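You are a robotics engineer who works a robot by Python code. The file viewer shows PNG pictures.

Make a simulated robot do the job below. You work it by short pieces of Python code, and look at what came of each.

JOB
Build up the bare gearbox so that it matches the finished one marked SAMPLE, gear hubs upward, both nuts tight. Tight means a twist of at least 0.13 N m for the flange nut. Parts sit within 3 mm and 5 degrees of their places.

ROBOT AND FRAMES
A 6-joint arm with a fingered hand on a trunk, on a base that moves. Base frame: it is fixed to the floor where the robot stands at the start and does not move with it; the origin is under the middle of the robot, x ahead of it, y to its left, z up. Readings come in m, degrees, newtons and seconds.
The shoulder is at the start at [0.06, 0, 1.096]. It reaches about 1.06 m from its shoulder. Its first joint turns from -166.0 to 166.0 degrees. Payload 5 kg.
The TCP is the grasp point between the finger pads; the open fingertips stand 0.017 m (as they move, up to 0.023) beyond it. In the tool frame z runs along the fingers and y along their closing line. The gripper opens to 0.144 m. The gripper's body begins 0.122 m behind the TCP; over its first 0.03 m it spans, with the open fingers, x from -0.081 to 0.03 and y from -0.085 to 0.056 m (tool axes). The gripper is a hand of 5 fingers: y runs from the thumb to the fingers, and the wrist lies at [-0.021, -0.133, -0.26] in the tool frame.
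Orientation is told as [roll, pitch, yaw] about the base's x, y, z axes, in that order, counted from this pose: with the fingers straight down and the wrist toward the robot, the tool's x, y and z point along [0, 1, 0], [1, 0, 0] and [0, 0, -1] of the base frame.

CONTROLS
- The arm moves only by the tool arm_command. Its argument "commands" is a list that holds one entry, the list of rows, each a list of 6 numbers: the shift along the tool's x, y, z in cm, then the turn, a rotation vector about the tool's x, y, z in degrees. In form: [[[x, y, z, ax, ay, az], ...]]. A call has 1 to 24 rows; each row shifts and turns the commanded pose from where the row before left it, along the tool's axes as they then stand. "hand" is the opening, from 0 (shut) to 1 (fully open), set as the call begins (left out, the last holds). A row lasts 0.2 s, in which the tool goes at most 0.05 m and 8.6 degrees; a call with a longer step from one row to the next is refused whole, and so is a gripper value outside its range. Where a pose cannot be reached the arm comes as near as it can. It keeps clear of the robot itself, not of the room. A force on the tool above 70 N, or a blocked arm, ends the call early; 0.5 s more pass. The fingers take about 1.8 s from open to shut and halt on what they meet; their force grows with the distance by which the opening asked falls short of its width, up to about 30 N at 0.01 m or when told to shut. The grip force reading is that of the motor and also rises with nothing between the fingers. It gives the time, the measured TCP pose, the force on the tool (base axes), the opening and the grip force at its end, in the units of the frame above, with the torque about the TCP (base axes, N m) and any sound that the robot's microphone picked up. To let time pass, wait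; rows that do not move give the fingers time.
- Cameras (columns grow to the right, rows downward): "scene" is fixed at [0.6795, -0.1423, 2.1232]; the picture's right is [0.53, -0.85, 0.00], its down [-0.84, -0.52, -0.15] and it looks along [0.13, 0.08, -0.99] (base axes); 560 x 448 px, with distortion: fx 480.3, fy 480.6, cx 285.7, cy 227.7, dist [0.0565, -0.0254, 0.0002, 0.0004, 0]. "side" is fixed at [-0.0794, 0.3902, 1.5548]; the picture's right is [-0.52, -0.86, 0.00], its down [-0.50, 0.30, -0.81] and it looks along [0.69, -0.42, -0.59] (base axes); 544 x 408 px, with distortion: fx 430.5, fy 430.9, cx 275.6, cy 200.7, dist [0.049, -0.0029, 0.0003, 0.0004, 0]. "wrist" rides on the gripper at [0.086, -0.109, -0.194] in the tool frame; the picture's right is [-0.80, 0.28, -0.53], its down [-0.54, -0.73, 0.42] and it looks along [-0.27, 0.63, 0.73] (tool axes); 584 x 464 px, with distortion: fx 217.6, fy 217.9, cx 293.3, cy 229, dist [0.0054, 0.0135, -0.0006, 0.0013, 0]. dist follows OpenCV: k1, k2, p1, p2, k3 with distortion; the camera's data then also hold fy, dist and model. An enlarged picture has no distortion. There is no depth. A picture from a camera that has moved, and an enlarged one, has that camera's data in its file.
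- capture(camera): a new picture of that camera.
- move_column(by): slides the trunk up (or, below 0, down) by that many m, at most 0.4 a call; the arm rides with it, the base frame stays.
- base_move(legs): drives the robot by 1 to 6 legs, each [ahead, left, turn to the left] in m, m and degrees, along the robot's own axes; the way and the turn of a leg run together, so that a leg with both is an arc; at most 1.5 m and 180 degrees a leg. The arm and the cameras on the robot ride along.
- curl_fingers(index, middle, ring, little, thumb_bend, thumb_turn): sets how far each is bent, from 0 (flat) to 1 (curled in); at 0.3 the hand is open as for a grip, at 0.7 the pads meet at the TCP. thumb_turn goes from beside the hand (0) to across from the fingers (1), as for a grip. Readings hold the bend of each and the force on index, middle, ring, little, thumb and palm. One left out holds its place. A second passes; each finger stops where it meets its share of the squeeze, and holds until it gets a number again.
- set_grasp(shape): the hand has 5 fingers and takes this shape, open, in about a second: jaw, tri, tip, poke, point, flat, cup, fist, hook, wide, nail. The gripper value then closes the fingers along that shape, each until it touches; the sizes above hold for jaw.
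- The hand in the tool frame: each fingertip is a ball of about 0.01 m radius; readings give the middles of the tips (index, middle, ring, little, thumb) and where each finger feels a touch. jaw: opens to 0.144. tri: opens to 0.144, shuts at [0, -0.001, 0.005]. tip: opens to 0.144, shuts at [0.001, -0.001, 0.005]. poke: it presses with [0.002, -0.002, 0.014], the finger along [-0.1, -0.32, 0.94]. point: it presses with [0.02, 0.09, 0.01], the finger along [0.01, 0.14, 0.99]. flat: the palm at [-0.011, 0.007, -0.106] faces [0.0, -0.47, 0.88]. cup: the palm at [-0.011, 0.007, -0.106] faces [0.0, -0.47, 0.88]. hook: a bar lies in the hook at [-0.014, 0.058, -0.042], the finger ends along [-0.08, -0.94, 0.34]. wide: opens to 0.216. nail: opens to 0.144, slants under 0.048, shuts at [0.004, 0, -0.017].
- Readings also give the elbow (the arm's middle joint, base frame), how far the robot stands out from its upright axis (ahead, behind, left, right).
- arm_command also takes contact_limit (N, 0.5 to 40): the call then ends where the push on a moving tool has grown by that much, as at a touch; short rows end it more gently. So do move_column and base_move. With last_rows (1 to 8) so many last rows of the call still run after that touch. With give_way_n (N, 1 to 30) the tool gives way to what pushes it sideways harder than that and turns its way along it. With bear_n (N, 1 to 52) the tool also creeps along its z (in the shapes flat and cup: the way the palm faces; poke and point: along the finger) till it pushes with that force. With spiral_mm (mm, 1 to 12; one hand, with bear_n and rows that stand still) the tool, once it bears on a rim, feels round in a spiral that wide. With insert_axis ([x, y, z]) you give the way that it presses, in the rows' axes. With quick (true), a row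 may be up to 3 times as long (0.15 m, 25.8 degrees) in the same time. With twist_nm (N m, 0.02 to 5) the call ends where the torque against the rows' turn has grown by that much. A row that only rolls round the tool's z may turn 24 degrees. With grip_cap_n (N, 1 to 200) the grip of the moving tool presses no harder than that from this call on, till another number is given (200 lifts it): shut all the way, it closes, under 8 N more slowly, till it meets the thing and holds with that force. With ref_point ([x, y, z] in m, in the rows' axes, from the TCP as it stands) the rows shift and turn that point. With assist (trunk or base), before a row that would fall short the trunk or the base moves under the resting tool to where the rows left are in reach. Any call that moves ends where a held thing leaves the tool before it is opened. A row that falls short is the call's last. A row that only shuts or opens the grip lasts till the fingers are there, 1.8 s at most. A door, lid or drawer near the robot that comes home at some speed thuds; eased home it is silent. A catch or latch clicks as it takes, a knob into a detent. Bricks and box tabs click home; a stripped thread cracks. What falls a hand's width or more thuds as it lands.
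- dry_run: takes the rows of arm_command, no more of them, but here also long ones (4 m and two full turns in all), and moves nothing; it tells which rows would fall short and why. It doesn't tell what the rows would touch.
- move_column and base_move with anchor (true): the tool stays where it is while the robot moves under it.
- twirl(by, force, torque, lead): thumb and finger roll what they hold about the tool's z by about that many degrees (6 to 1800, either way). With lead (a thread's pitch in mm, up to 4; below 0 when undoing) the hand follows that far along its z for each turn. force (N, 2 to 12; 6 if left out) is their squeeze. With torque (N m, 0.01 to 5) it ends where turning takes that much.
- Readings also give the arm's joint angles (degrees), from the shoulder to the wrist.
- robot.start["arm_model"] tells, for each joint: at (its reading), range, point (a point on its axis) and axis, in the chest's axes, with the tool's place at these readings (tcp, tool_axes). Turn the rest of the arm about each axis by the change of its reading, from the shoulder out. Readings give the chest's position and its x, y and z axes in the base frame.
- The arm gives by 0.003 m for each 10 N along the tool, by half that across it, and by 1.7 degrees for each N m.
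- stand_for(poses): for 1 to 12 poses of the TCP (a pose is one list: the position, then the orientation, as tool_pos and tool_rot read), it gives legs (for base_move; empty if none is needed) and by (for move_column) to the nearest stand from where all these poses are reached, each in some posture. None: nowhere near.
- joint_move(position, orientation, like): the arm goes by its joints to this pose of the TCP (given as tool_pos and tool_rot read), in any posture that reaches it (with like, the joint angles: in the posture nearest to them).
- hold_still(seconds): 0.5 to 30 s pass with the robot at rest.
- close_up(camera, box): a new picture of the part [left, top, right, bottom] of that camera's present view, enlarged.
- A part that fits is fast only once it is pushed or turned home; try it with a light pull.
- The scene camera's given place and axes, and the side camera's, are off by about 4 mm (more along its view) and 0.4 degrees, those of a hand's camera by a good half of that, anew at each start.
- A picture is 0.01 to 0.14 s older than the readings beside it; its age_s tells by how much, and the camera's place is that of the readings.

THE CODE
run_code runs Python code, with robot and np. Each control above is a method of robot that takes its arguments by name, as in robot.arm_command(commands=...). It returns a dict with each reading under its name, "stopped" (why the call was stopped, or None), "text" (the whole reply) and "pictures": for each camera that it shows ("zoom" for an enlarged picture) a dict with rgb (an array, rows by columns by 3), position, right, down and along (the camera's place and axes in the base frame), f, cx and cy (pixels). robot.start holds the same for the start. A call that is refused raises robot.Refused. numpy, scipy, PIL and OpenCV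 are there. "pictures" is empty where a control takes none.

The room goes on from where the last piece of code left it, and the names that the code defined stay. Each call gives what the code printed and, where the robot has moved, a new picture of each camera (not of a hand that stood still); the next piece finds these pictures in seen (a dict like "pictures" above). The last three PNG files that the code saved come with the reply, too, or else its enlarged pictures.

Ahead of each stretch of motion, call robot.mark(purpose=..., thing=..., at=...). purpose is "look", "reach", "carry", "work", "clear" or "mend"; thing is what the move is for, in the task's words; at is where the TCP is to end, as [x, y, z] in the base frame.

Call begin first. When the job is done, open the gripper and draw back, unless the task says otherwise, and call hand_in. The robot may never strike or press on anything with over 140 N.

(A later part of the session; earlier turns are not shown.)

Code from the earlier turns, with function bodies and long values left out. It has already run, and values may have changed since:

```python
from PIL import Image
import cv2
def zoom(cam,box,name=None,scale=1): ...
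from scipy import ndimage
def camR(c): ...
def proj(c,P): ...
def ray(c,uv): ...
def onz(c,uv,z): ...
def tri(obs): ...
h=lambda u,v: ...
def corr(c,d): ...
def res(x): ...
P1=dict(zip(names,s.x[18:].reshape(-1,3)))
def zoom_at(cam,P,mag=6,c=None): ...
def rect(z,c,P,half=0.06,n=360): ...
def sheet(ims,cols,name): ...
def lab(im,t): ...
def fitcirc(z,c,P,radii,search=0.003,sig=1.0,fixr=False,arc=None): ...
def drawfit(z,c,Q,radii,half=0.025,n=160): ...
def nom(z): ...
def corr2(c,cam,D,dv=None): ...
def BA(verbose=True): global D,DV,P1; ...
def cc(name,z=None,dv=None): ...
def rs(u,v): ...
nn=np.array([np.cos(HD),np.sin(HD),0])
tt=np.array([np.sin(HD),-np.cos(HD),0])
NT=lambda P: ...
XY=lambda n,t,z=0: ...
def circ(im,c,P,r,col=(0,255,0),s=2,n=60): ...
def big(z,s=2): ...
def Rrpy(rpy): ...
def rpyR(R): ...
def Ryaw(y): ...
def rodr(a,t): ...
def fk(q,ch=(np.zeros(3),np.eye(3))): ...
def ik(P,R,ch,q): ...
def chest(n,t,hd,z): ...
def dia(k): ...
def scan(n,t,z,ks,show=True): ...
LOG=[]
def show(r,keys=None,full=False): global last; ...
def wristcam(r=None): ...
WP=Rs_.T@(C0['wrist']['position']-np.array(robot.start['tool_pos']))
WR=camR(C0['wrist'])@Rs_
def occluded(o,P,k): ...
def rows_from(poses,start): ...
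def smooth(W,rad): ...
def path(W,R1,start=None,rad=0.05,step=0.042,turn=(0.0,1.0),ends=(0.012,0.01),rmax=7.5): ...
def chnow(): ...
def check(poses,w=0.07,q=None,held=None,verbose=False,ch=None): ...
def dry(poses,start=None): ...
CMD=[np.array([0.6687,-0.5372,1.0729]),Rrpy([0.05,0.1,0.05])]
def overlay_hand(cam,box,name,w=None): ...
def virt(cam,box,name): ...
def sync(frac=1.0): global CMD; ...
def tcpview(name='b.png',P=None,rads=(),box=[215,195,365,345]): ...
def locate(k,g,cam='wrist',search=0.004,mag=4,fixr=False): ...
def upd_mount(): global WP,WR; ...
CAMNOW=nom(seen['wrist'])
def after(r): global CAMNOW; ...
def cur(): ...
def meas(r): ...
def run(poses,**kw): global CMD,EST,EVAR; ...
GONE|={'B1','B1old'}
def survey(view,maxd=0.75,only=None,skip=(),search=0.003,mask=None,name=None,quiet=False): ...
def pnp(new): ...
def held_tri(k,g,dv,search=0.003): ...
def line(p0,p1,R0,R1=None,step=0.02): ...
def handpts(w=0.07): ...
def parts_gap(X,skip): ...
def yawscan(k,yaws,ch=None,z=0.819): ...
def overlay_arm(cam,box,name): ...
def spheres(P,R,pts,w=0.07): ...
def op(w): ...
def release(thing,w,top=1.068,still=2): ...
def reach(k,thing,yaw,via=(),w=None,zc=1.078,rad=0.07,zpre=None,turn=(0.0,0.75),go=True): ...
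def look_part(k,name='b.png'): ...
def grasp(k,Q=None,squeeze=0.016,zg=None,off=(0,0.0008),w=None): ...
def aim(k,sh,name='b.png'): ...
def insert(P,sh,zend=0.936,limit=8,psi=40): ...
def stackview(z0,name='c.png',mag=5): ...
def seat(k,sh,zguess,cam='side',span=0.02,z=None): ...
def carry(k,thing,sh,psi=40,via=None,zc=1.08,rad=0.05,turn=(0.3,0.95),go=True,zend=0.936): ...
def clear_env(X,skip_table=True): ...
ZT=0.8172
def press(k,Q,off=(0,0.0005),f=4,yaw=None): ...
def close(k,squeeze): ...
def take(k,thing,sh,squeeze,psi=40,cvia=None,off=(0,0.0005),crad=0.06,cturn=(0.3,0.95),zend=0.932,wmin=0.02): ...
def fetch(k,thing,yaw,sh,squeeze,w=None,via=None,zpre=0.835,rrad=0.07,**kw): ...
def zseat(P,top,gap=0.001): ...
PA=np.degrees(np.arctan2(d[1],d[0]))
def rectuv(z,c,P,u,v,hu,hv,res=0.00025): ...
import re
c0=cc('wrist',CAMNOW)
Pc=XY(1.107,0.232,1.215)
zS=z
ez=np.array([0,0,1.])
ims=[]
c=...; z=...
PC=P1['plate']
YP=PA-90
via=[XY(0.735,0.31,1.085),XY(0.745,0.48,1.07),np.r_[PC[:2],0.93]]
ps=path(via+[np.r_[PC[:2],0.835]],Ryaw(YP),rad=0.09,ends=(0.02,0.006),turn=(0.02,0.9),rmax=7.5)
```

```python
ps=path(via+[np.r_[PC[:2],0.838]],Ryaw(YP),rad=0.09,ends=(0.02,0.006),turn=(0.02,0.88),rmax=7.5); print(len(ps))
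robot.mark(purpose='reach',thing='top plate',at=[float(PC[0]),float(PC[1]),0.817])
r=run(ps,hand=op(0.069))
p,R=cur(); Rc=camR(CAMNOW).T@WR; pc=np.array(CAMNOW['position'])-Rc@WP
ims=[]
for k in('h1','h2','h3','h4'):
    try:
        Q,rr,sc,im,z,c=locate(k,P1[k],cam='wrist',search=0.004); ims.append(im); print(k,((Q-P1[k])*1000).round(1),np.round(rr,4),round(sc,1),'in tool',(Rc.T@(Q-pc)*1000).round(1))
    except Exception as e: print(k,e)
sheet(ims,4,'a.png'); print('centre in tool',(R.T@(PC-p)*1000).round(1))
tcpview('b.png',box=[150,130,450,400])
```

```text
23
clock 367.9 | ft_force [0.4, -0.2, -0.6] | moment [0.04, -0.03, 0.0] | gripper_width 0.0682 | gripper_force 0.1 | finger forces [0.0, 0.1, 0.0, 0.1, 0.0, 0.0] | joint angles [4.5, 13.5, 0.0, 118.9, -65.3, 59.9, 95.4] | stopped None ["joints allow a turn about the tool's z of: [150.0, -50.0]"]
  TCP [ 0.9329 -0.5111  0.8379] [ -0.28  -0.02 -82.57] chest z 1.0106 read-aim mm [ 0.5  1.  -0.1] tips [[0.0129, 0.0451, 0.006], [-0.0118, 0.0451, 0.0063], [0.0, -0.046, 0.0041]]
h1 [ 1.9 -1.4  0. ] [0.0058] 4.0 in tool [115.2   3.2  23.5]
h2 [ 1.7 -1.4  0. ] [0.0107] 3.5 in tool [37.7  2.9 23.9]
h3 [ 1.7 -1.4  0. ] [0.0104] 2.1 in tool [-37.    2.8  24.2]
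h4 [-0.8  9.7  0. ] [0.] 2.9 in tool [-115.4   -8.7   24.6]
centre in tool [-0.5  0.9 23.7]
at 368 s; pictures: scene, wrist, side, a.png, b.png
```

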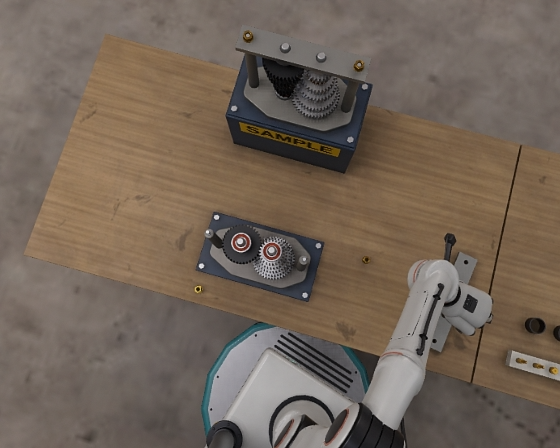

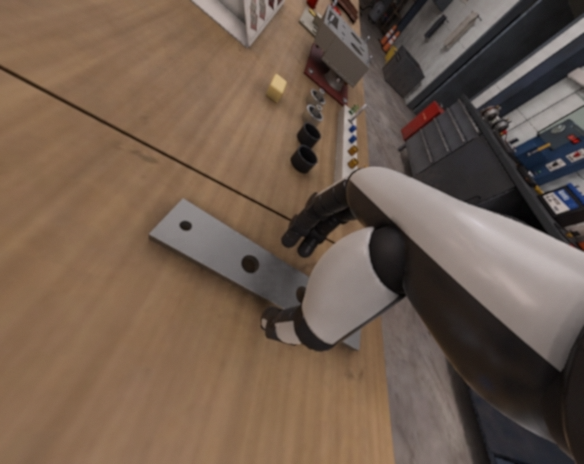

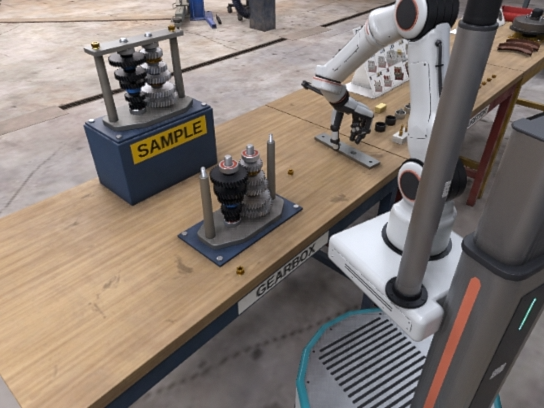

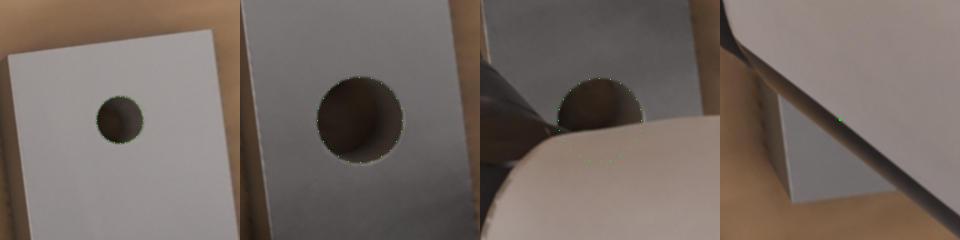

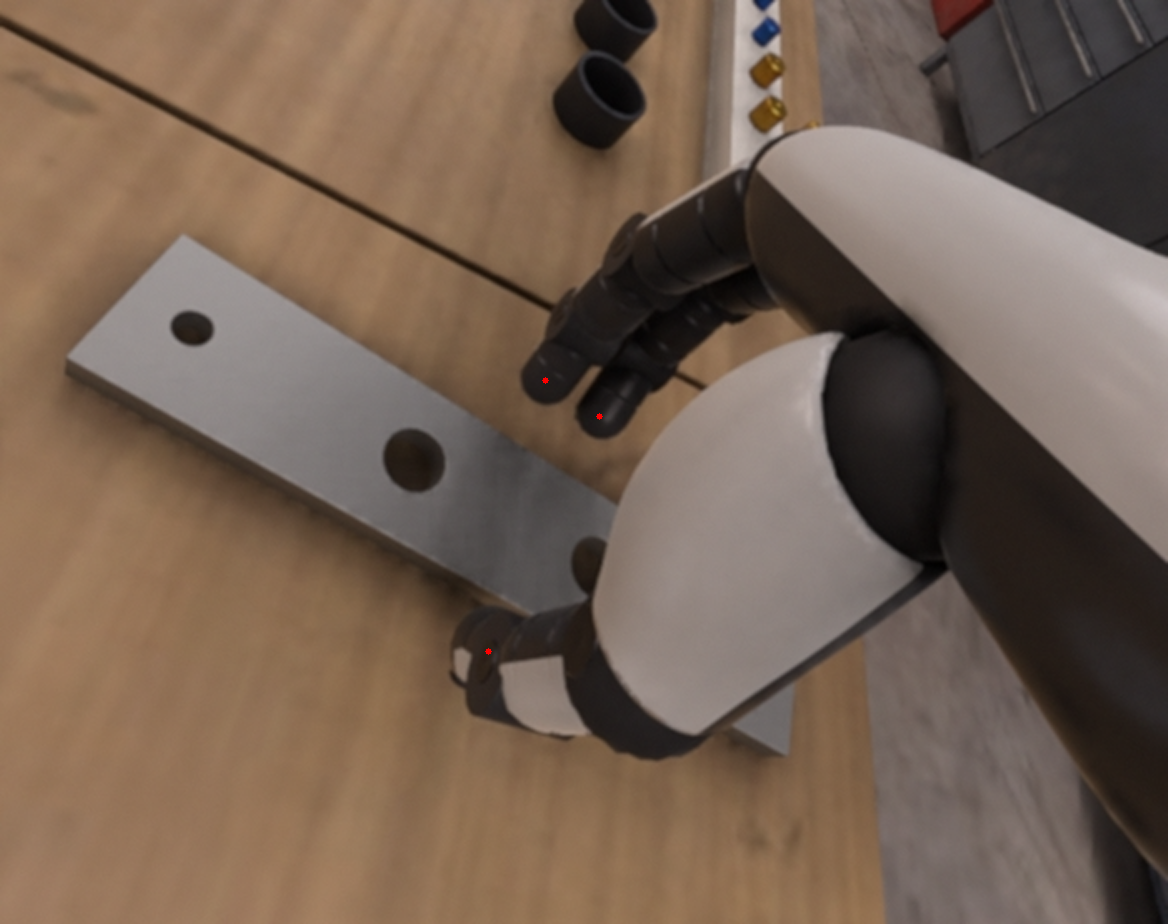

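```python
p,R=cur(); G=p+R@[0,0.002,0]; R=Ryaw(YP); d=p[2]-ZT-0.0065
r=run([(np.r_[G[:2],p[2]-d*u],R) for u in(0.4,0.8,1,1,1,1,1,1)],bear_n=6)
if not r['stopped'] and cur()[0][2]<0.8192:
    p,R=cur(); r=run([(p,R)]*4,hand=op(0.052-0.018),bear_n=6)
    for k in('h1','h2','h3','h4','plate'): GONE.add(k)
    p,R=cur(); Rc=camR(CAMNOW).T@WR; pc=np.array(CAMNOW['position'])-Rc@WP
    for k in('h1','h2'):
        Q,rr,sc,im,z,c=locate(k,P1[k],cam='wrist',search=0.004); print(k,((Q-P1[k])*1000).round(1),np.round(rr,4),round(sc,1),'in tool',(Rc.T@(Q-pc)*1000).round(1))
    W0=tcpview('b.png',box=[200,190,370,360])
    S0=zoom_at('side',PC); Image.fromarray(big(S0)).save('c.png')
```

```text
clock 370.0 | ft_force [-1.2, -1.3, 6.9] | moment [-0.08, 0.05, 0.0] | gripper_width 0.0703 | gripper_force 0.0 | finger forces [0.9, 3.2, 0.0, 0.1, 2.7, 0.0] | joint angles [4.8, 15.5, 0.0, 119.9, -66.8, 57.0, 99.4] | stopped None ['mean force: [-0.73, -0.55, 6.58]', 'touch: [[0.0178, 0.0469, 0.017], [-0.018, 0.0418, 0.0172], -, -, [0.0049, -0.0515, 0.0169]]', "joints allow a turn about the tool's z of: [150.0, -50.0]"]
  TCP [ 0.9331 -0.5141  0.8168] [  0.23  -0.16 -82.56] chest z 1.0107 read-aim mm [-0.  -1.  -6.9] tips [[0.0129, 0.0451, 0.006], [-0.0115, 0.0448, 0.0048], [0.0, -0.046, 0.0041]]
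clock 371.3 | ft_force [0.6, -0.9, 5.9] | moment [0.12, 0.0, -0.01] | gripper_width 0.0453 | gripper_force 29.9 | finger forces [15.5, 14.1, 0.0, 0.0, 29.2, 0.0] | joint angles [5.0, 15.4, 0.0, 119.9, -66.5, 56.7, 99.3] | stopped None ['mean force: [0.29, -0.67, 5.76]', 'touch: [[0.0125, 0.0258, 0.0074], [-0.0126, 0.0258, 0.0053], -, -, [-0.0005, -0.0283, 0.0062]]', "joints allow a turn about the tool's z of: [150.0, -50.0]"]
  TCP [ 0.9336 -0.5145  0.8171] [  0.36   0.09 -82.54] chest z 1.0106 read-aim mm [ 0.5 -0.4  0.3] tips [[0.0117, 0.0324, 0.005], [-0.0124, 0.0318, 0.0049], [-0.0002, -0.0346, 0.0039]]
h1 [ 0.5 -2.1  0. ] [0.0058] 4.0 in tool [114.3   0.3   3.4]
h2 [ 0.6 -1.7  0. ] [0.0107] 3.4 in tool [37.2 -0.4  2.9]
at 371 s; pictures: scene, wrist, side, b.png, c.png
```

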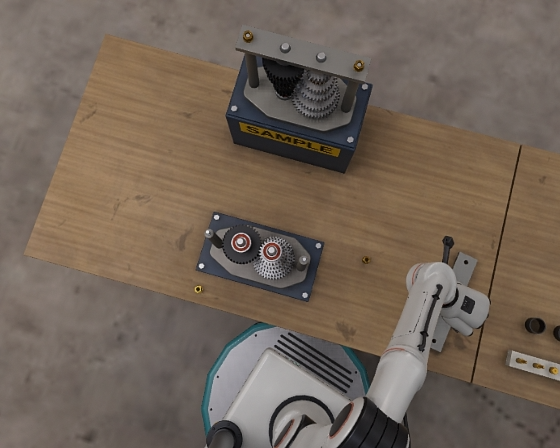

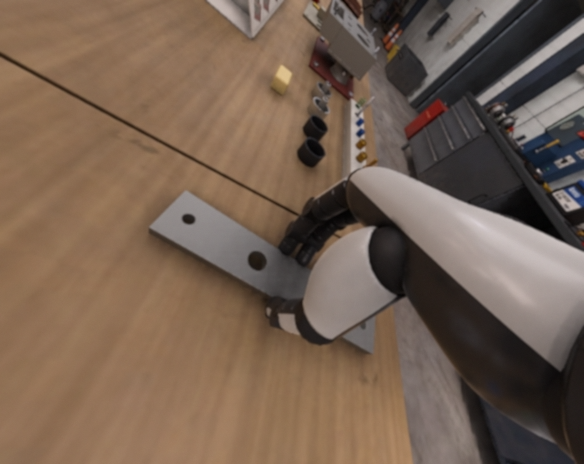

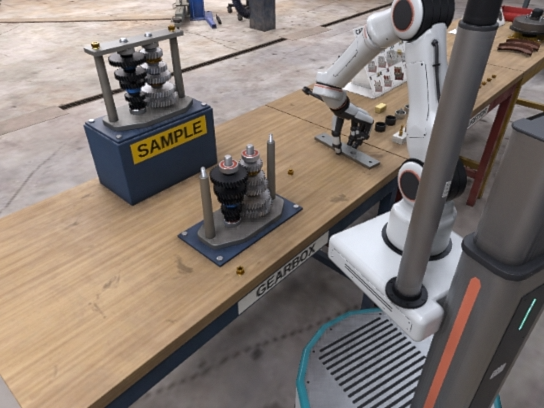

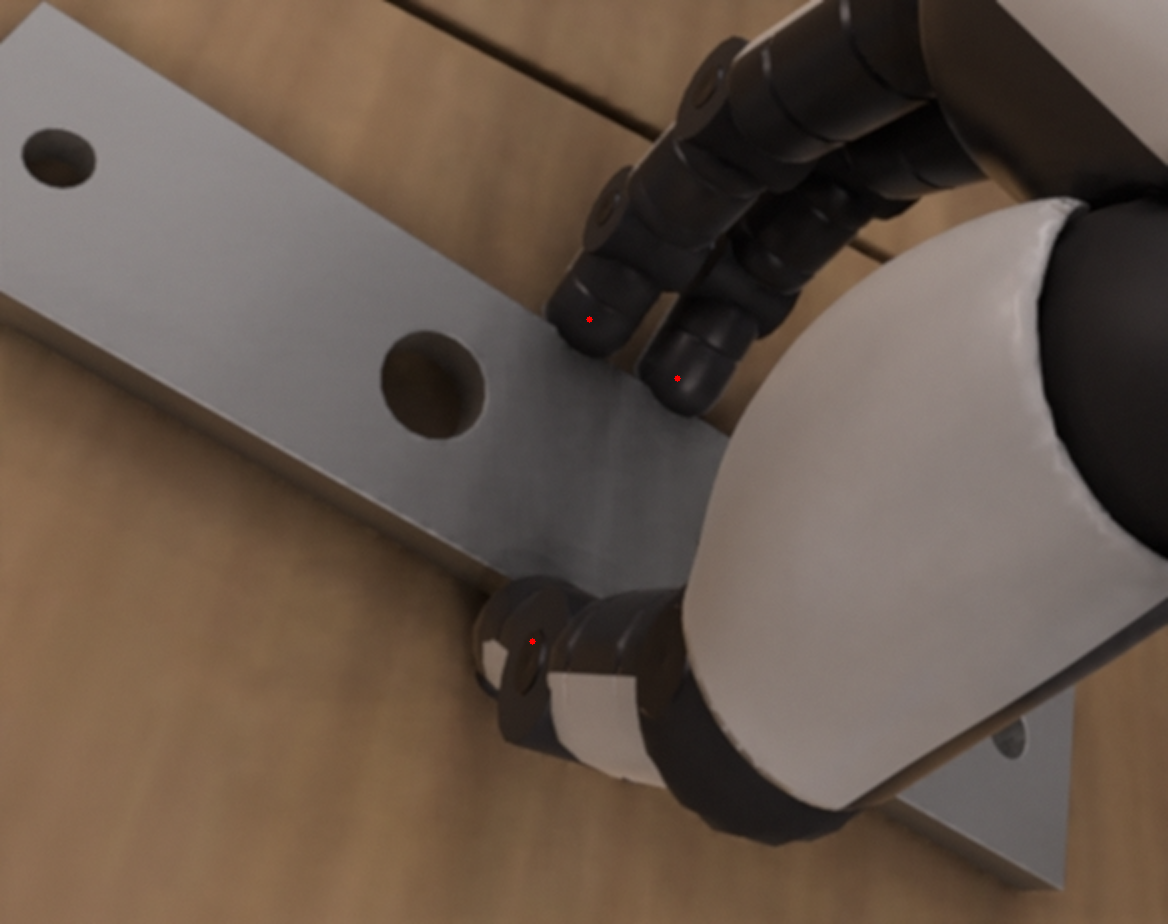

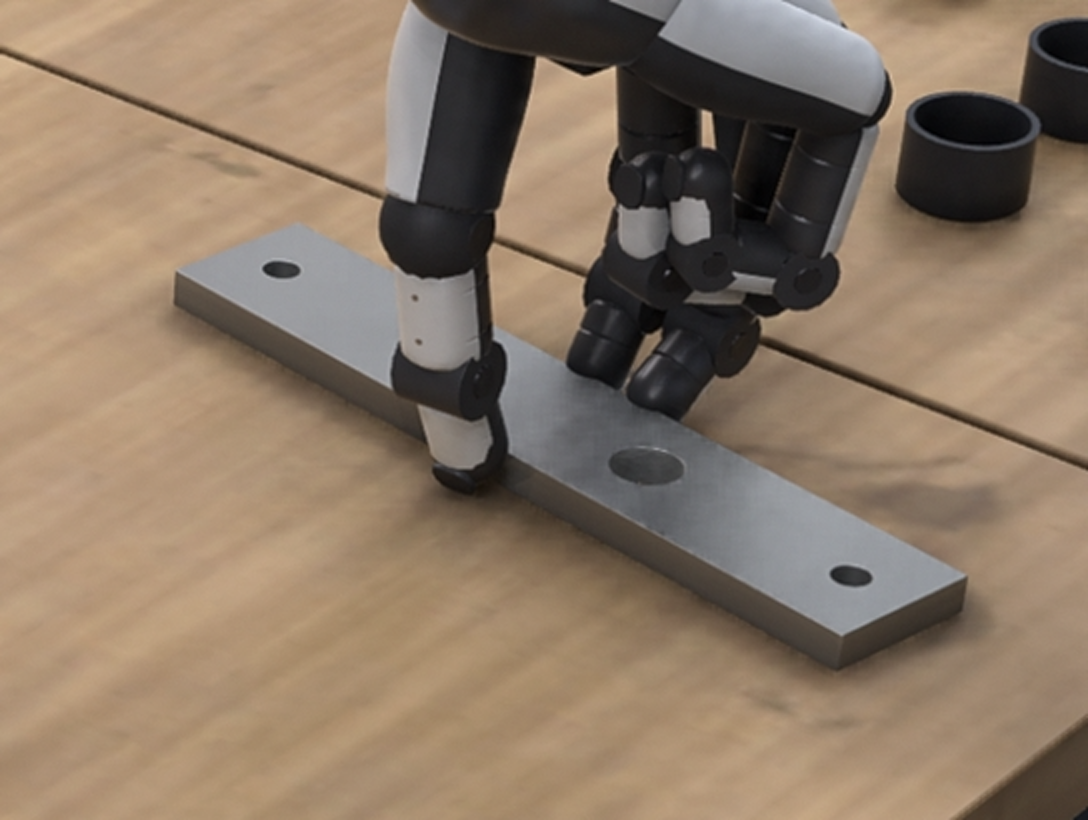

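```python
p,R=cur(); T=0.5*(P1['postL']+P1['postR'])
robot.mark(purpose='carry',thing='top plate',at=[float(T[0]),float(T[1]),1.025])
r=run([(p+[0,0,dz],R) for dz in(0.002,0.005,0.009,0.014,0.018)])
W1=tcpview('b.png',box=[200,190,370,360])
S1=zoom_at('side',PC); Image.fromarray(big(S1)).save('c.png')
Image.fromarray(np.dstack([big(W0)[...,1],big(W1)[...,1],big(W1)[...,1]])).save('a.png')
```

```text
clock 372.8 | ft_force [0.0, -0.4, -5.1] | moment [0.0, -0.03, -0.06] | gripper_width 0.037 | gripper_force 8.9 | finger forces [3.6, 3.6, 0.0, 0.0, 8.3, 0.1] | joint angles [4.9, 13.6, 0.0, 119.6, -65.6, 58.5, 96.6] | stopped None ['touch: [[0.012, 0.0188, 0.0071], [-0.0129, 0.0193, 0.0063], -, -, [-0.0079, -0.032, 0.0156]]', "joints allow a turn about the tool's z of: [150.0, -50.0]"]
  TCP [ 0.9332 -0.5137  0.8341] [  0.27   0.05 -82.54] chest z 1.0106 read-aim mm [-0.8  1.5 -1.9] tips [[0.0117, 0.026, 0.0052], [-0.0123, 0.0267, 0.0055], [0.0002, -0.029, 0.0028]]
at 373 s; pictures: scene, wrist, side, b.png, c.png, a.png
```

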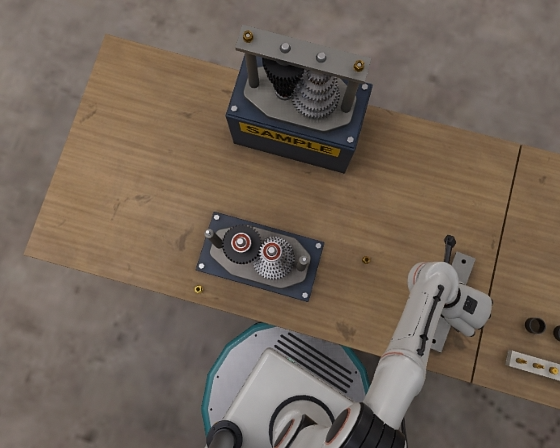

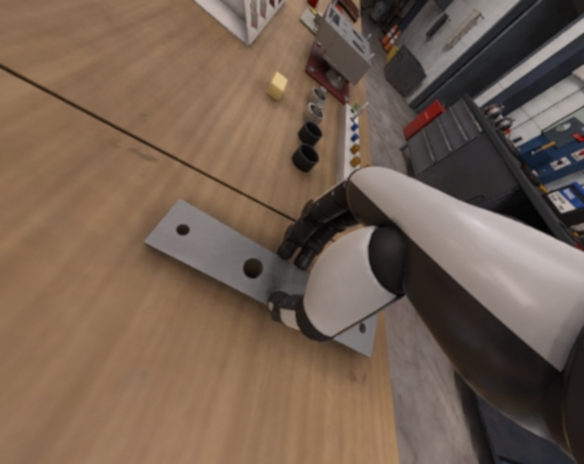

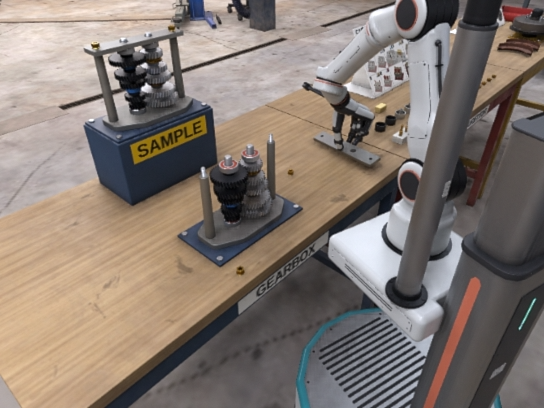

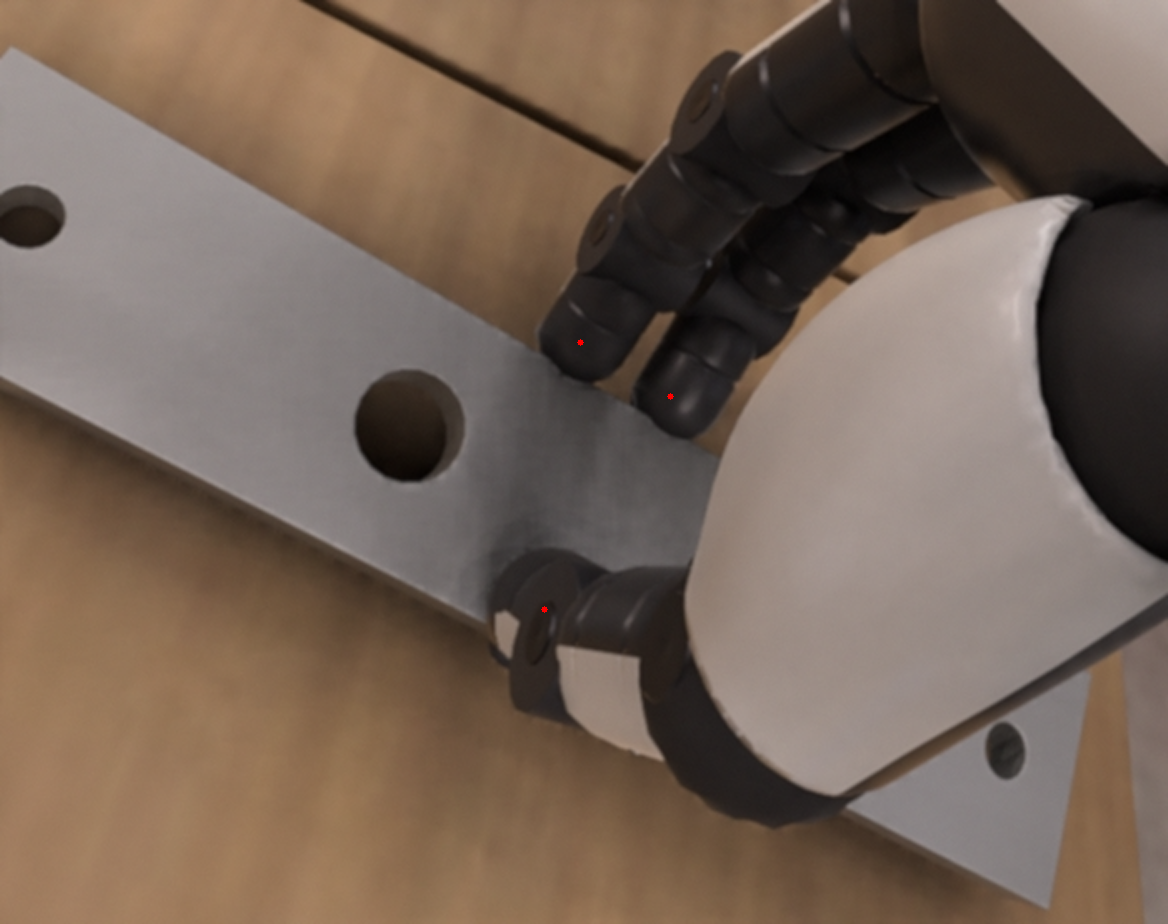

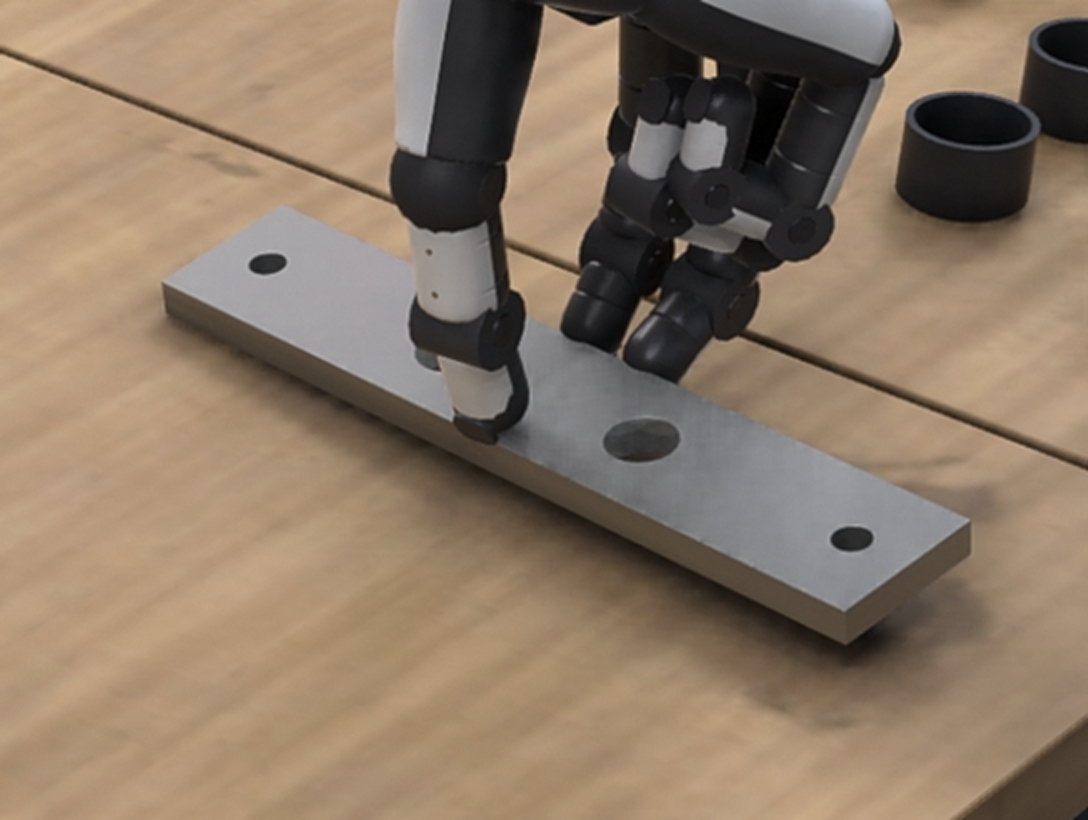

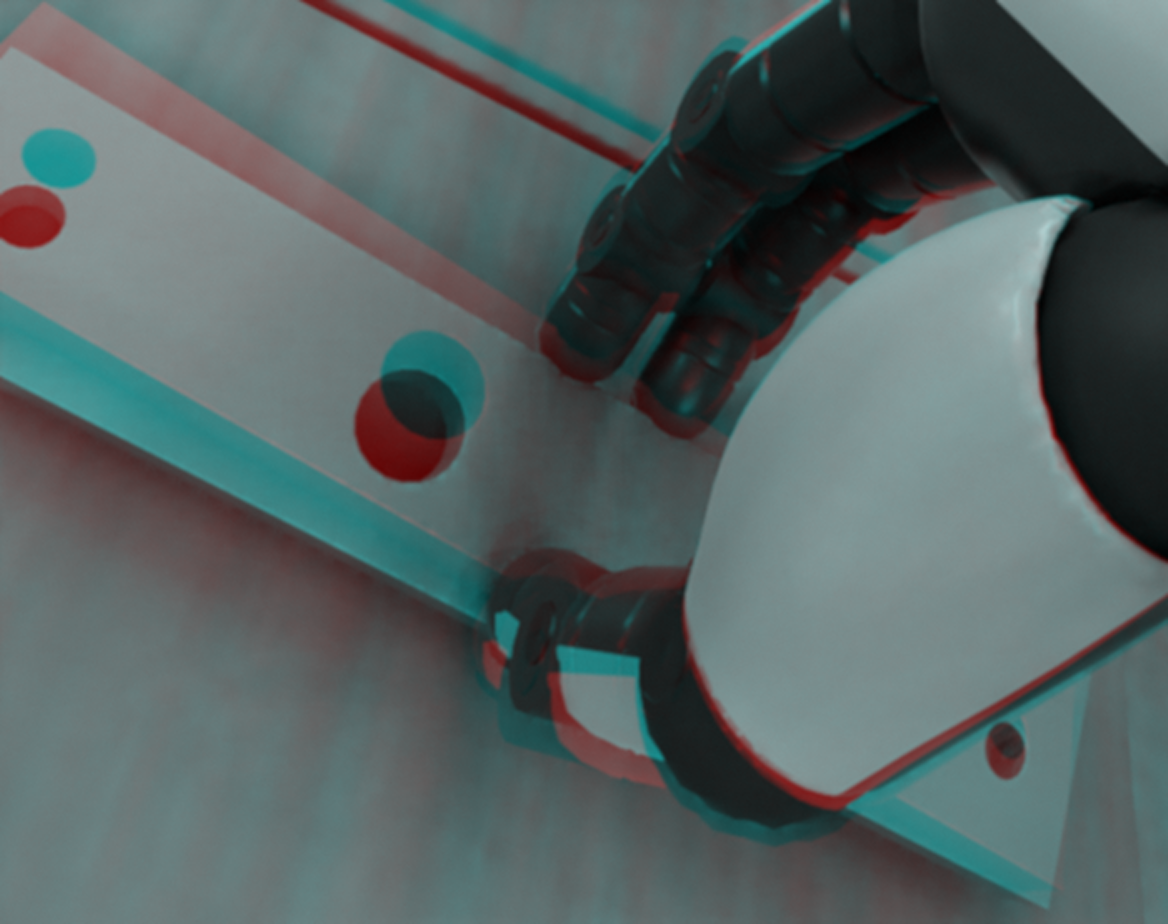

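```python
cs=cc('side',S1); cw=cc('wrist',W1)
def px(u,v): return np.array([(u+.5)/2-.5,(v+.5)/2-.5])
# corners of the top face and holes, read off the two enlarged pictures
obs={'h1':((267,263),(29,216)),'h4':((852,538),(1005,750)),'c_far_f':((285,205),(10,48)),'c_near_t':((845,610),(1050,908))}
for k,(a,b) in obs.items():
    Q,e=tri([(cs,px(*a)),(cw,px(*b))]); print(k,Q.round(4),np.round(e,4),'tool',(cur()[1].T@(Q-cur()[0])*1000).round(1))
cs0=cc('side',S0)
for k,a in {'h1':(280,269),'h4':(851,575)}.items(): print(k,onz(cs0,px(*a),0.8142).round(4))
print(last['text'])
```

```text
h1 [ 1.0449 -0.4919  0.8186] [0.0005 0.0005] tool [113.5  -7.1  16.1]
h4 [ 0.8166 -0.5229  0.8285] [0.0006 0.0006] tool [-116.8   -6.     5. ]
c_far_f [ 1.0684 -0.5149  0.8217] [0. 0.] tool [133.8  18.8  13. ]
c_near_t [ 0.7931 -0.5007  0.8247] [0.0007 0.0007] tool [-137.3  -31.1    8.8]
h1 [ 1.0464 -0.4976  0.8142]
h4 [ 0.8186 -0.5262  0.8142]
clock: 372.8
tool_pos: [0.9329, -0.5127, 0.833]
tool_rot: [0.2, 0.0, -82.5]
ft_force: [0.0, -0.4, -5.1]
moment: [0.0, -0.03, -0.06]
gripper_width: 0.037
gripper_force: 8.9
shape: tri
bend: [0.61, 0.61, 1.0, 1.0, 0.59, 1.0]
finger forces: [3.6, 3.6, 0.0, 0.0, 8.3, 0.1]
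fingertips: [[0.0117, 0.026, 0.0052], [-0.0123, 0.0267, 0.0055], [-0.0351, -0.0064, -0.0926], [-0.0532, -0.0075, -0.1001], [0.0002, -0.029, 0.0028]]
touch: [[0.012, 0.0188, 0.0071], [-0.0129, 0.0193, 0.0063], -, -, [-0.0079, -0.032, 0.0156]]
joint angles: [4.9, 13.6, 0.0, 119.6, -65.6, 58.5, 96.6]
elbow: [0.5655, -0.3577, 1.3429]
joints allow a turn about the tool's z of: [150.0, -50.0]
trunk travel left (down, up): [-0.42, 0.17]
robot x, y, heading: [0.3848, -0.3501, 0.2]
stands out: [0.633, 0.319, 0.319, 0.319]
chest position: [0.3874, -0.3476, 1.0106]
chest axes: [[1.0, 0.0031, -0.001], [-0.0031, 1.0, -0.0001], [0.001, 0.0001, 1.0]]
at 373 s; pictures: none, as the robot has not moved
```

```python
def touches(l):
    t=[x for x in l['text'].split('\n') if x.startswith('touch')]
    if not t: return None
    return eval(re.sub(r'-(?=[,\]])','None',t[0][7:]))
rowsT=[]
for i,l in enumerate(LOG):
    t=touches(l)
    if t and l['gripper_force']<3 and l['tool_pos'][2]<0.825:
        ft=np.array(l['fingertips']); s='%3d w%.3f Fz %.1f '%(i,l['gripper_width'],l['ft_force'][2])
        for j in(0,1,4):
            s+=' | c'+str((ft[j]*1000).round(1))+(' d'+str(((np.array(t[j])-ft[j])*1000).round(1))+' tz %.1f'%(t[j][2]*1000) if t[j] else ' -')
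        rowsT.append((l['gripper_width'],s))
for w,s in sorted(rowsT): print(s)
print()
seen_=set()
for l in sorted(LOG,key=lambda l:l['gripper_width']):
    if l['gripper_force']<1 and l.get('shape')=='tri':
        key=(round(l['gripper_width'],3))
        if key in seen_: continue
        seen_.add(key); print(l['gripper_width'],l['bend'],np.array(l['fingertips'])[[0,1,4]].tolist())
```

```text
89 w0.060 Fz 4.7  | c[12.6 40.   6.3] d[ 5.5  2.2 10.8] tz 17.1 | c[-11.7  40.1   6.3] d[-6.  -1.9 10.5] tz 16.8 | c[  0.5 -41.2   3.7] d[ 4.7 -4.5 12.4] tz 16.1
 53 w0.061 Fz 2.9  | c[11.9 39.9  5.7] d[ 6.3  0.8 11.1] tz 16.8 | c[-13.1  40.2   4.6] - | c[  0.2 -41.8   4.3] d[ 4.2 -4.7 12.7] tz 17.0
114 w0.063 Fz 5.5  | c[12.3 41.6  6. ] d[ 6.5  1.7 10.6] tz 16.6 | c[-11.3  42.3   5.3] d[-7.  -3.7 12. ] tz 17.3 | c[  0.2 -44.1   3.2] d[ 5.6 -4.2 13.9] tz 17.1
108 w0.064 Fz 4.0  | c[11.5 40.7  5.9] d[ 5.8  2.8 11. ] tz 16.9 | c[-13.5  41.8   5. ] - | c[  0.6 -44.5   2.7] d[ 4.6 -4.  14.1] tz 16.8
 47 w0.068 Fz 4.1  | c[11.9 44.6  5.4] d[ 5.8  1.1 11.8] tz 17.2 | c[-12.   43.8   5.6] - | c[  0.4 -46.7   3.7] d[ 4.5 -4.8 13.7] tz 17.4
 83 w0.069 Fz 3.4  | c[11.9 43.8  6.4] d[ 6.3  2.8 11. ] tz 17.4 | c[-13.4  44.3   4.8] d[-3.9 -1.  11.8] tz 16.6 | c[ -0.5 -45.7   4.1] d[ 6.4 -5.6 12.8] tz 16.9
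120 w0.070 Fz 6.9  | c[12.9 45.1  6. ] d[ 4.9  1.8 11. ] tz 17.0 | c[-11.5  44.8   4.8] d[-6.5 -3.  12.4] tz 17.2 | c[  0.  -46.    4.1] d[ 4.9 -5.5 12.8] tz 16.9
 41 w0.073 Fz 4.2  | c[11.7 45.9  5.8] d[ 6.   3.  11.3] tz 17.1 | c[-11.8  46.5   6.8] d[-6.4 -1.2 10.1] tz 16.9 | c[  0.5 -47.    4.2] d[ 5.6 -6.1 13.1] tz 17.3
 95 w0.077 Fz 5.0  | c[13.6 48.9  5.9] d[ 4.5  1.6 11.2] tz 17.1 | c[-12.6  48.4   4.8] d[-6.8 -1.6 12.5] tz 17.3 | c[ -0.9 -49.6   4.8] d[ 7.6 -4.7 12.1] tz 16.9
 65 w0.088 Fz 5.0  | c[13.3 53.6  6. ] d[ 6.2  3.8 10.8] tz 16.8 | c[-13.3  53.9   5. ] d[-3.2 -0.8 12.1] tz 17.1 | c[  0.5 -55.    3.9] d[ 4.4 -5.9 13.2] tz 17.1
 71 w0.090 Fz 5.5  | c[12.9 54.7  6.9] - | c[-12.4  55.7   5.7] d[-6.  -0.6 10.5] tz 16.2 | c[  0.  -57.1   3.6] d[ 4.5 -6.7 12. ] tz 15.6
 77 w0.104 Fz 4.7  | c[12.3 60.5  6.3] - | c[-11.5  61.    4.5] d[-6.   0.  12.2] tz 16.7 | c[  0.3 -62.8   4.5] -
 59 w0.105 Fz 4.0  | c[11.9 62.7  6.3] - | c[-11.8  62.9   5.1] d[-4.3  0.3 12. ] tz 17.1 | c[  0.6 -64.6   4.3] -
101 w0.116 Fz 3.0  | c[13.3 65.9  5.8] - | c[-12.9  66.5   5.7] d[-3.2  0.4 11. ] tz 16.7 | c[  0.1 -68.4   4.9] -
 35 w0.117 Fz 5.1  | c[12.4 67.7  6.2] - | c[-12.1  66.4   5.4] d[-3.3 -1.1 11.9] tz 17.3 | c[  0.6 -64.8   5.3] d[ 4.7 -8.3 11.9] tz 17.2

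0.0537 [0.55, 0.56, 0.95, 0.96, 0.55, 1.0] [[0.0121, 0.0368, 0.0061], [-0.0133, 0.0361, 0.0049], [0.0009, -0.0378, 0.0042]]
0.0547 [0.55, 0.56, 0.95, 0.96, 0.55, 1.0] [[0.0129, 0.0351, 0.0047], [-0.0131, 0.0359, 0.0049], [-0.0003, -0.0384, 0.0039]]
0.0598 [0.53, 0.53, 0.95, 0.96, 0.54, 1.0] [[0.0126, 0.04, 0.0063], [-0.0117, 0.0401, 0.0063], [0.0005, -0.0412, 0.0037]]
0.0606 [0.53, 0.53, 0.95, 0.96, 0.53, 1.0] [[0.0119, 0.0399, 0.0057], [-0.0131, 0.0402, 0.0046], [0.0002, -0.0418, 0.0043]]
0.0621 [0.52, 0.52, 0.95, 0.96, 0.53, 1.0] [[0.0132, 0.0418, 0.0059], [-0.0124, 0.0417, 0.0053], [-0.0002, -0.043, 0.0043]]
0.0626 [0.52, 0.52, 0.95, 0.96, 0.52, 1.0] [[0.013, 0.0422, 0.0063], [-0.0115, 0.0408, 0.0062], [0.0002, -0.0443, 0.0043]]
0.0638 [0.52, 0.52, 0.95, 0.96, 0.51, 1.0] [[0.0133, 0.0427, 0.0066], [-0.0132, 0.0432, 0.0053], [0.0003, -0.0427, 0.0046]]
0.0676 [0.51, 0.51, 0.95, 0.96, 0.51, 1.0] [[0.0119, 0.0446, 0.0054], [-0.012, 0.0438, 0.0056], [0.0004, -0.0467, 0.0037]]
0.0686 [0.51, 0.51, 0.95, 0.96, 0.51, 1.0] [[0.0119, 0.0438, 0.0064], [-0.0134, 0.0443, 0.0048], [-0.0005, -0.0457, 0.0041]]
0.0703 [0.5, 0.5, 0.95, 0.96, 0.5, 1.0] [[0.0129, 0.0451, 0.006], [-0.0115, 0.0448, 0.0048], [0.0, -0.046, 0.0041]]
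0.0717 [0.5, 0.5, 0.95, 0.96, 0.51, 1.0] [[0.0117, 0.0459, 0.0058], [-0.0114, 0.0462, 0.0053], [-0.0003, -0.0476, 0.0051]]
0.0726 [0.5, 0.5, 0.95, 0.96, 0.5, 1.0] [[0.0117, 0.0459, 0.0058], [-0.0118, 0.0465, 0.0068], [0.0005, -0.047, 0.0042]]
0.0737 [0.49, 0.49, 0.95, 0.96, 0.5, 1.0] [[0.0119, 0.0485, 0.006], [-0.0121, 0.0479, 0.0069], [-0.0004, -0.0484, 0.0044]]
0.0749 [0.48, 0.48, 0.95, 0.96, 0.5, 1.0] [[0.0136, 0.0489, 0.0059], [-0.0126, 0.0482, 0.006], [-0.0009, -0.0496, 0.0048]]
0.0768 [0.48, 0.49, 0.95, 0.96, 0.49, 1.0] [[0.0136, 0.0489, 0.0059], [-0.0126, 0.0484, 0.0048], [-0.0009, -0.0496, 0.0048]]
0.0786 [0.48, 0.48, 0.95, 0.96, 0.48, 1.0] [[0.0128, 0.0489, 0.006], [-0.0126, 0.049, 0.0061], [-0.0003, -0.0513, 0.0041]]
0.0831 [0.47, 0.47, 0.95, 0.96, 0.47, 1.0] [[0.0118, 0.0514, 0.0066], [-0.0127, 0.0517, 0.0062], [0.0006, -0.0533, 0.0034]]
0.0881 [0.46, 0.46, 0.95, 0.96, 0.45, 1.0] [[0.0133, 0.0536, 0.006], [-0.0133, 0.0539, 0.005], [0.0005, -0.055, 0.0039]]
0.0904 [0.45, 0.44, 0.95, 0.96, 0.45, 0.99] [[0.0129, 0.0547, 0.0069], [-0.0112, 0.056, 0.0059], [0.0, -0.0571, 0.0036]]
0.0925 [0.45, 0.44, 0.95, 0.96, 0.44, 0.99] [[0.0122, 0.0558, 0.006], [-0.0121, 0.0563, 0.0058], [-0.0009, -0.0573, 0.0038]]
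0.099 [0.43, 0.43, 0.95, 0.96, 0.42, 0.99] [[0.0125, 0.0584, 0.006], [-0.012, 0.0595, 0.006], [0.0001, -0.0611, 0.0035]]
0.1036 [0.41, 0.42, 0.95, 0.96, 0.41, 0.99] [[0.0123, 0.0605, 0.0063], [-0.0115, 0.061, 0.0045], [0.0003, -0.0628, 0.0045]]
0.1048 [0.4, 0.41, 0.95, 0.96, 0.41, 0.99] [[0.0119, 0.0627, 0.0063], [-0.0118, 0.0629, 0.0051], [0.0006, -0.0646, 0.0043]]
0.1078 [0.41, 0.41, 0.95, 0.96, 0.4, 0.99] [[0.0137, 0.0622, 0.0064], [-0.0125, 0.0621, 0.0062], [0.0001, -0.064, 0.0051]]
0.1102 [0.39, 0.39, 0.95, 0.96, 0.4, 0.98] [[0.013, 0.0662, 0.0059], [-0.0124, 0.0668, 0.0044], [0.0, -0.0676, 0.0041]]
0.1155 [0.38, 0.39, 0.95, 0.96, 0.38, 0.98] [[0.0133, 0.0659, 0.0058], [-0.0129, 0.0665, 0.0057], [0.0001, -0.0684, 0.0049]]
0.1208 [0.36, 0.36, 0.95, 0.96, 0.37, 0.98] [[0.012, 0.0695, 0.006], [-0.0133, 0.0714, 0.0046], [-0.0001, -0.0718, 0.0044]]
0.1247 [0.36, 0.37, 0.95, 0.96, 0.35, 0.98] [[0.0122, 0.0712, 0.0057], [-0.0115, 0.0701, 0.0065], [-0.0001, -0.0725, 0.0047]]
0.1262 [0.36, 0.36, 0.95, 0.96, 0.35, 0.98] [[0.012, 0.0722, 0.0051], [-0.0132, 0.0728, 0.0064], [0.0012, -0.0741, 0.005]]
0.1322 [0.33, 0.33, 0.95, 0.96, 0.34, 0.98] [[0.0118, 0.0756, 0.0065], [-0.0116, 0.0757, 0.0048], [0.0, -0.0777, 0.0049]]
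0.1423 [0.31, 0.3, 0.94, 0.93, 0.31, 0.97] [[0.0125, 0.0812, 0.0056], [-0.0116, 0.0814, 0.0061], [-0.0005, -0.0823, 0.0036]]
at 373 s; pictures: none, as the robot has not moved
```

```python
z=zoom('scene',[300,230,560,438]); c=cc('scene',z)
im=rectuv(z,c,XY(0.72,0.72,0.8017),tt,nn,0.3,0.22,res=0.0006)
for t_ in np.arange(0.5,1.01,0.1): x=int((t_-0.42)/0.0006); cv2.line(im,(x,0),(x,12),(0,255,0),1); cv2.putText(im,'%.1f'%t_,(x+2,24),0,0.4,(0,255,0))
for n_ in np.arange(0.6,0.91,0.1): y=int((0.94-n_)/0.0006); cv2.line(im,(0,y),(12,y),(0,255,0),1); cv2.putText(im,'%.1f'%n_,(14,y),0,0.4,(0,255,0))
Image.fromarray(im).save('a.png')
for t_ in (0.70,0.74,0.78,0.86):
    for cam in('scene','side'):
        zz=zoom_at(cam,XY(0.561,t_,0.8017)); c=cc(cam,zz)
        im=rectuv(zz,c,XY(0.561,t_,0.8017),tt,nn,0.01,0.015,res=0.0002).astype(float)
        prof=im.mean(1); d=np.linalg.norm(np.gradient(ndimage.gaussian_filter1d(prof,1.5,axis=0),axis=0),axis=1)
        pk=[i for i in range(3,len(d)-3) if d[i]>1.5 and d[i]==d[i-3:i+4].max()]
        print(t_,cam,[(round(576-i*0.2,1),round(float(d[i]),1)) for i in pk])
zz=zoom_at('side',XY(0.561,0.70,0.8017),mag=5); Image.fromarray(big(zz)).save('b.png')
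```

```text
0.7 scene [(574.0, 3.8), (569.0, 1.9), (566.4, 4.0)]
0.7 side [(557.6, 9.6)]
0.74 scene [(558.2, 4.4), (556.6, 5.6)]
0.74 side [(558.6, 9.5)]
0.78 scene [(557.6, 8.1), (556.6, 11.6)]
0.78 side [(558.4, 10.7), (557.4, 9.8), (550.8, 1.9), (548.6, 13.4)]
0.86 scene [(557.4, 5.3)]
0.86 side [(563.4, 2.1), (560.2, 10.5)]
at 373 s; pictures: a.png, b.png
```

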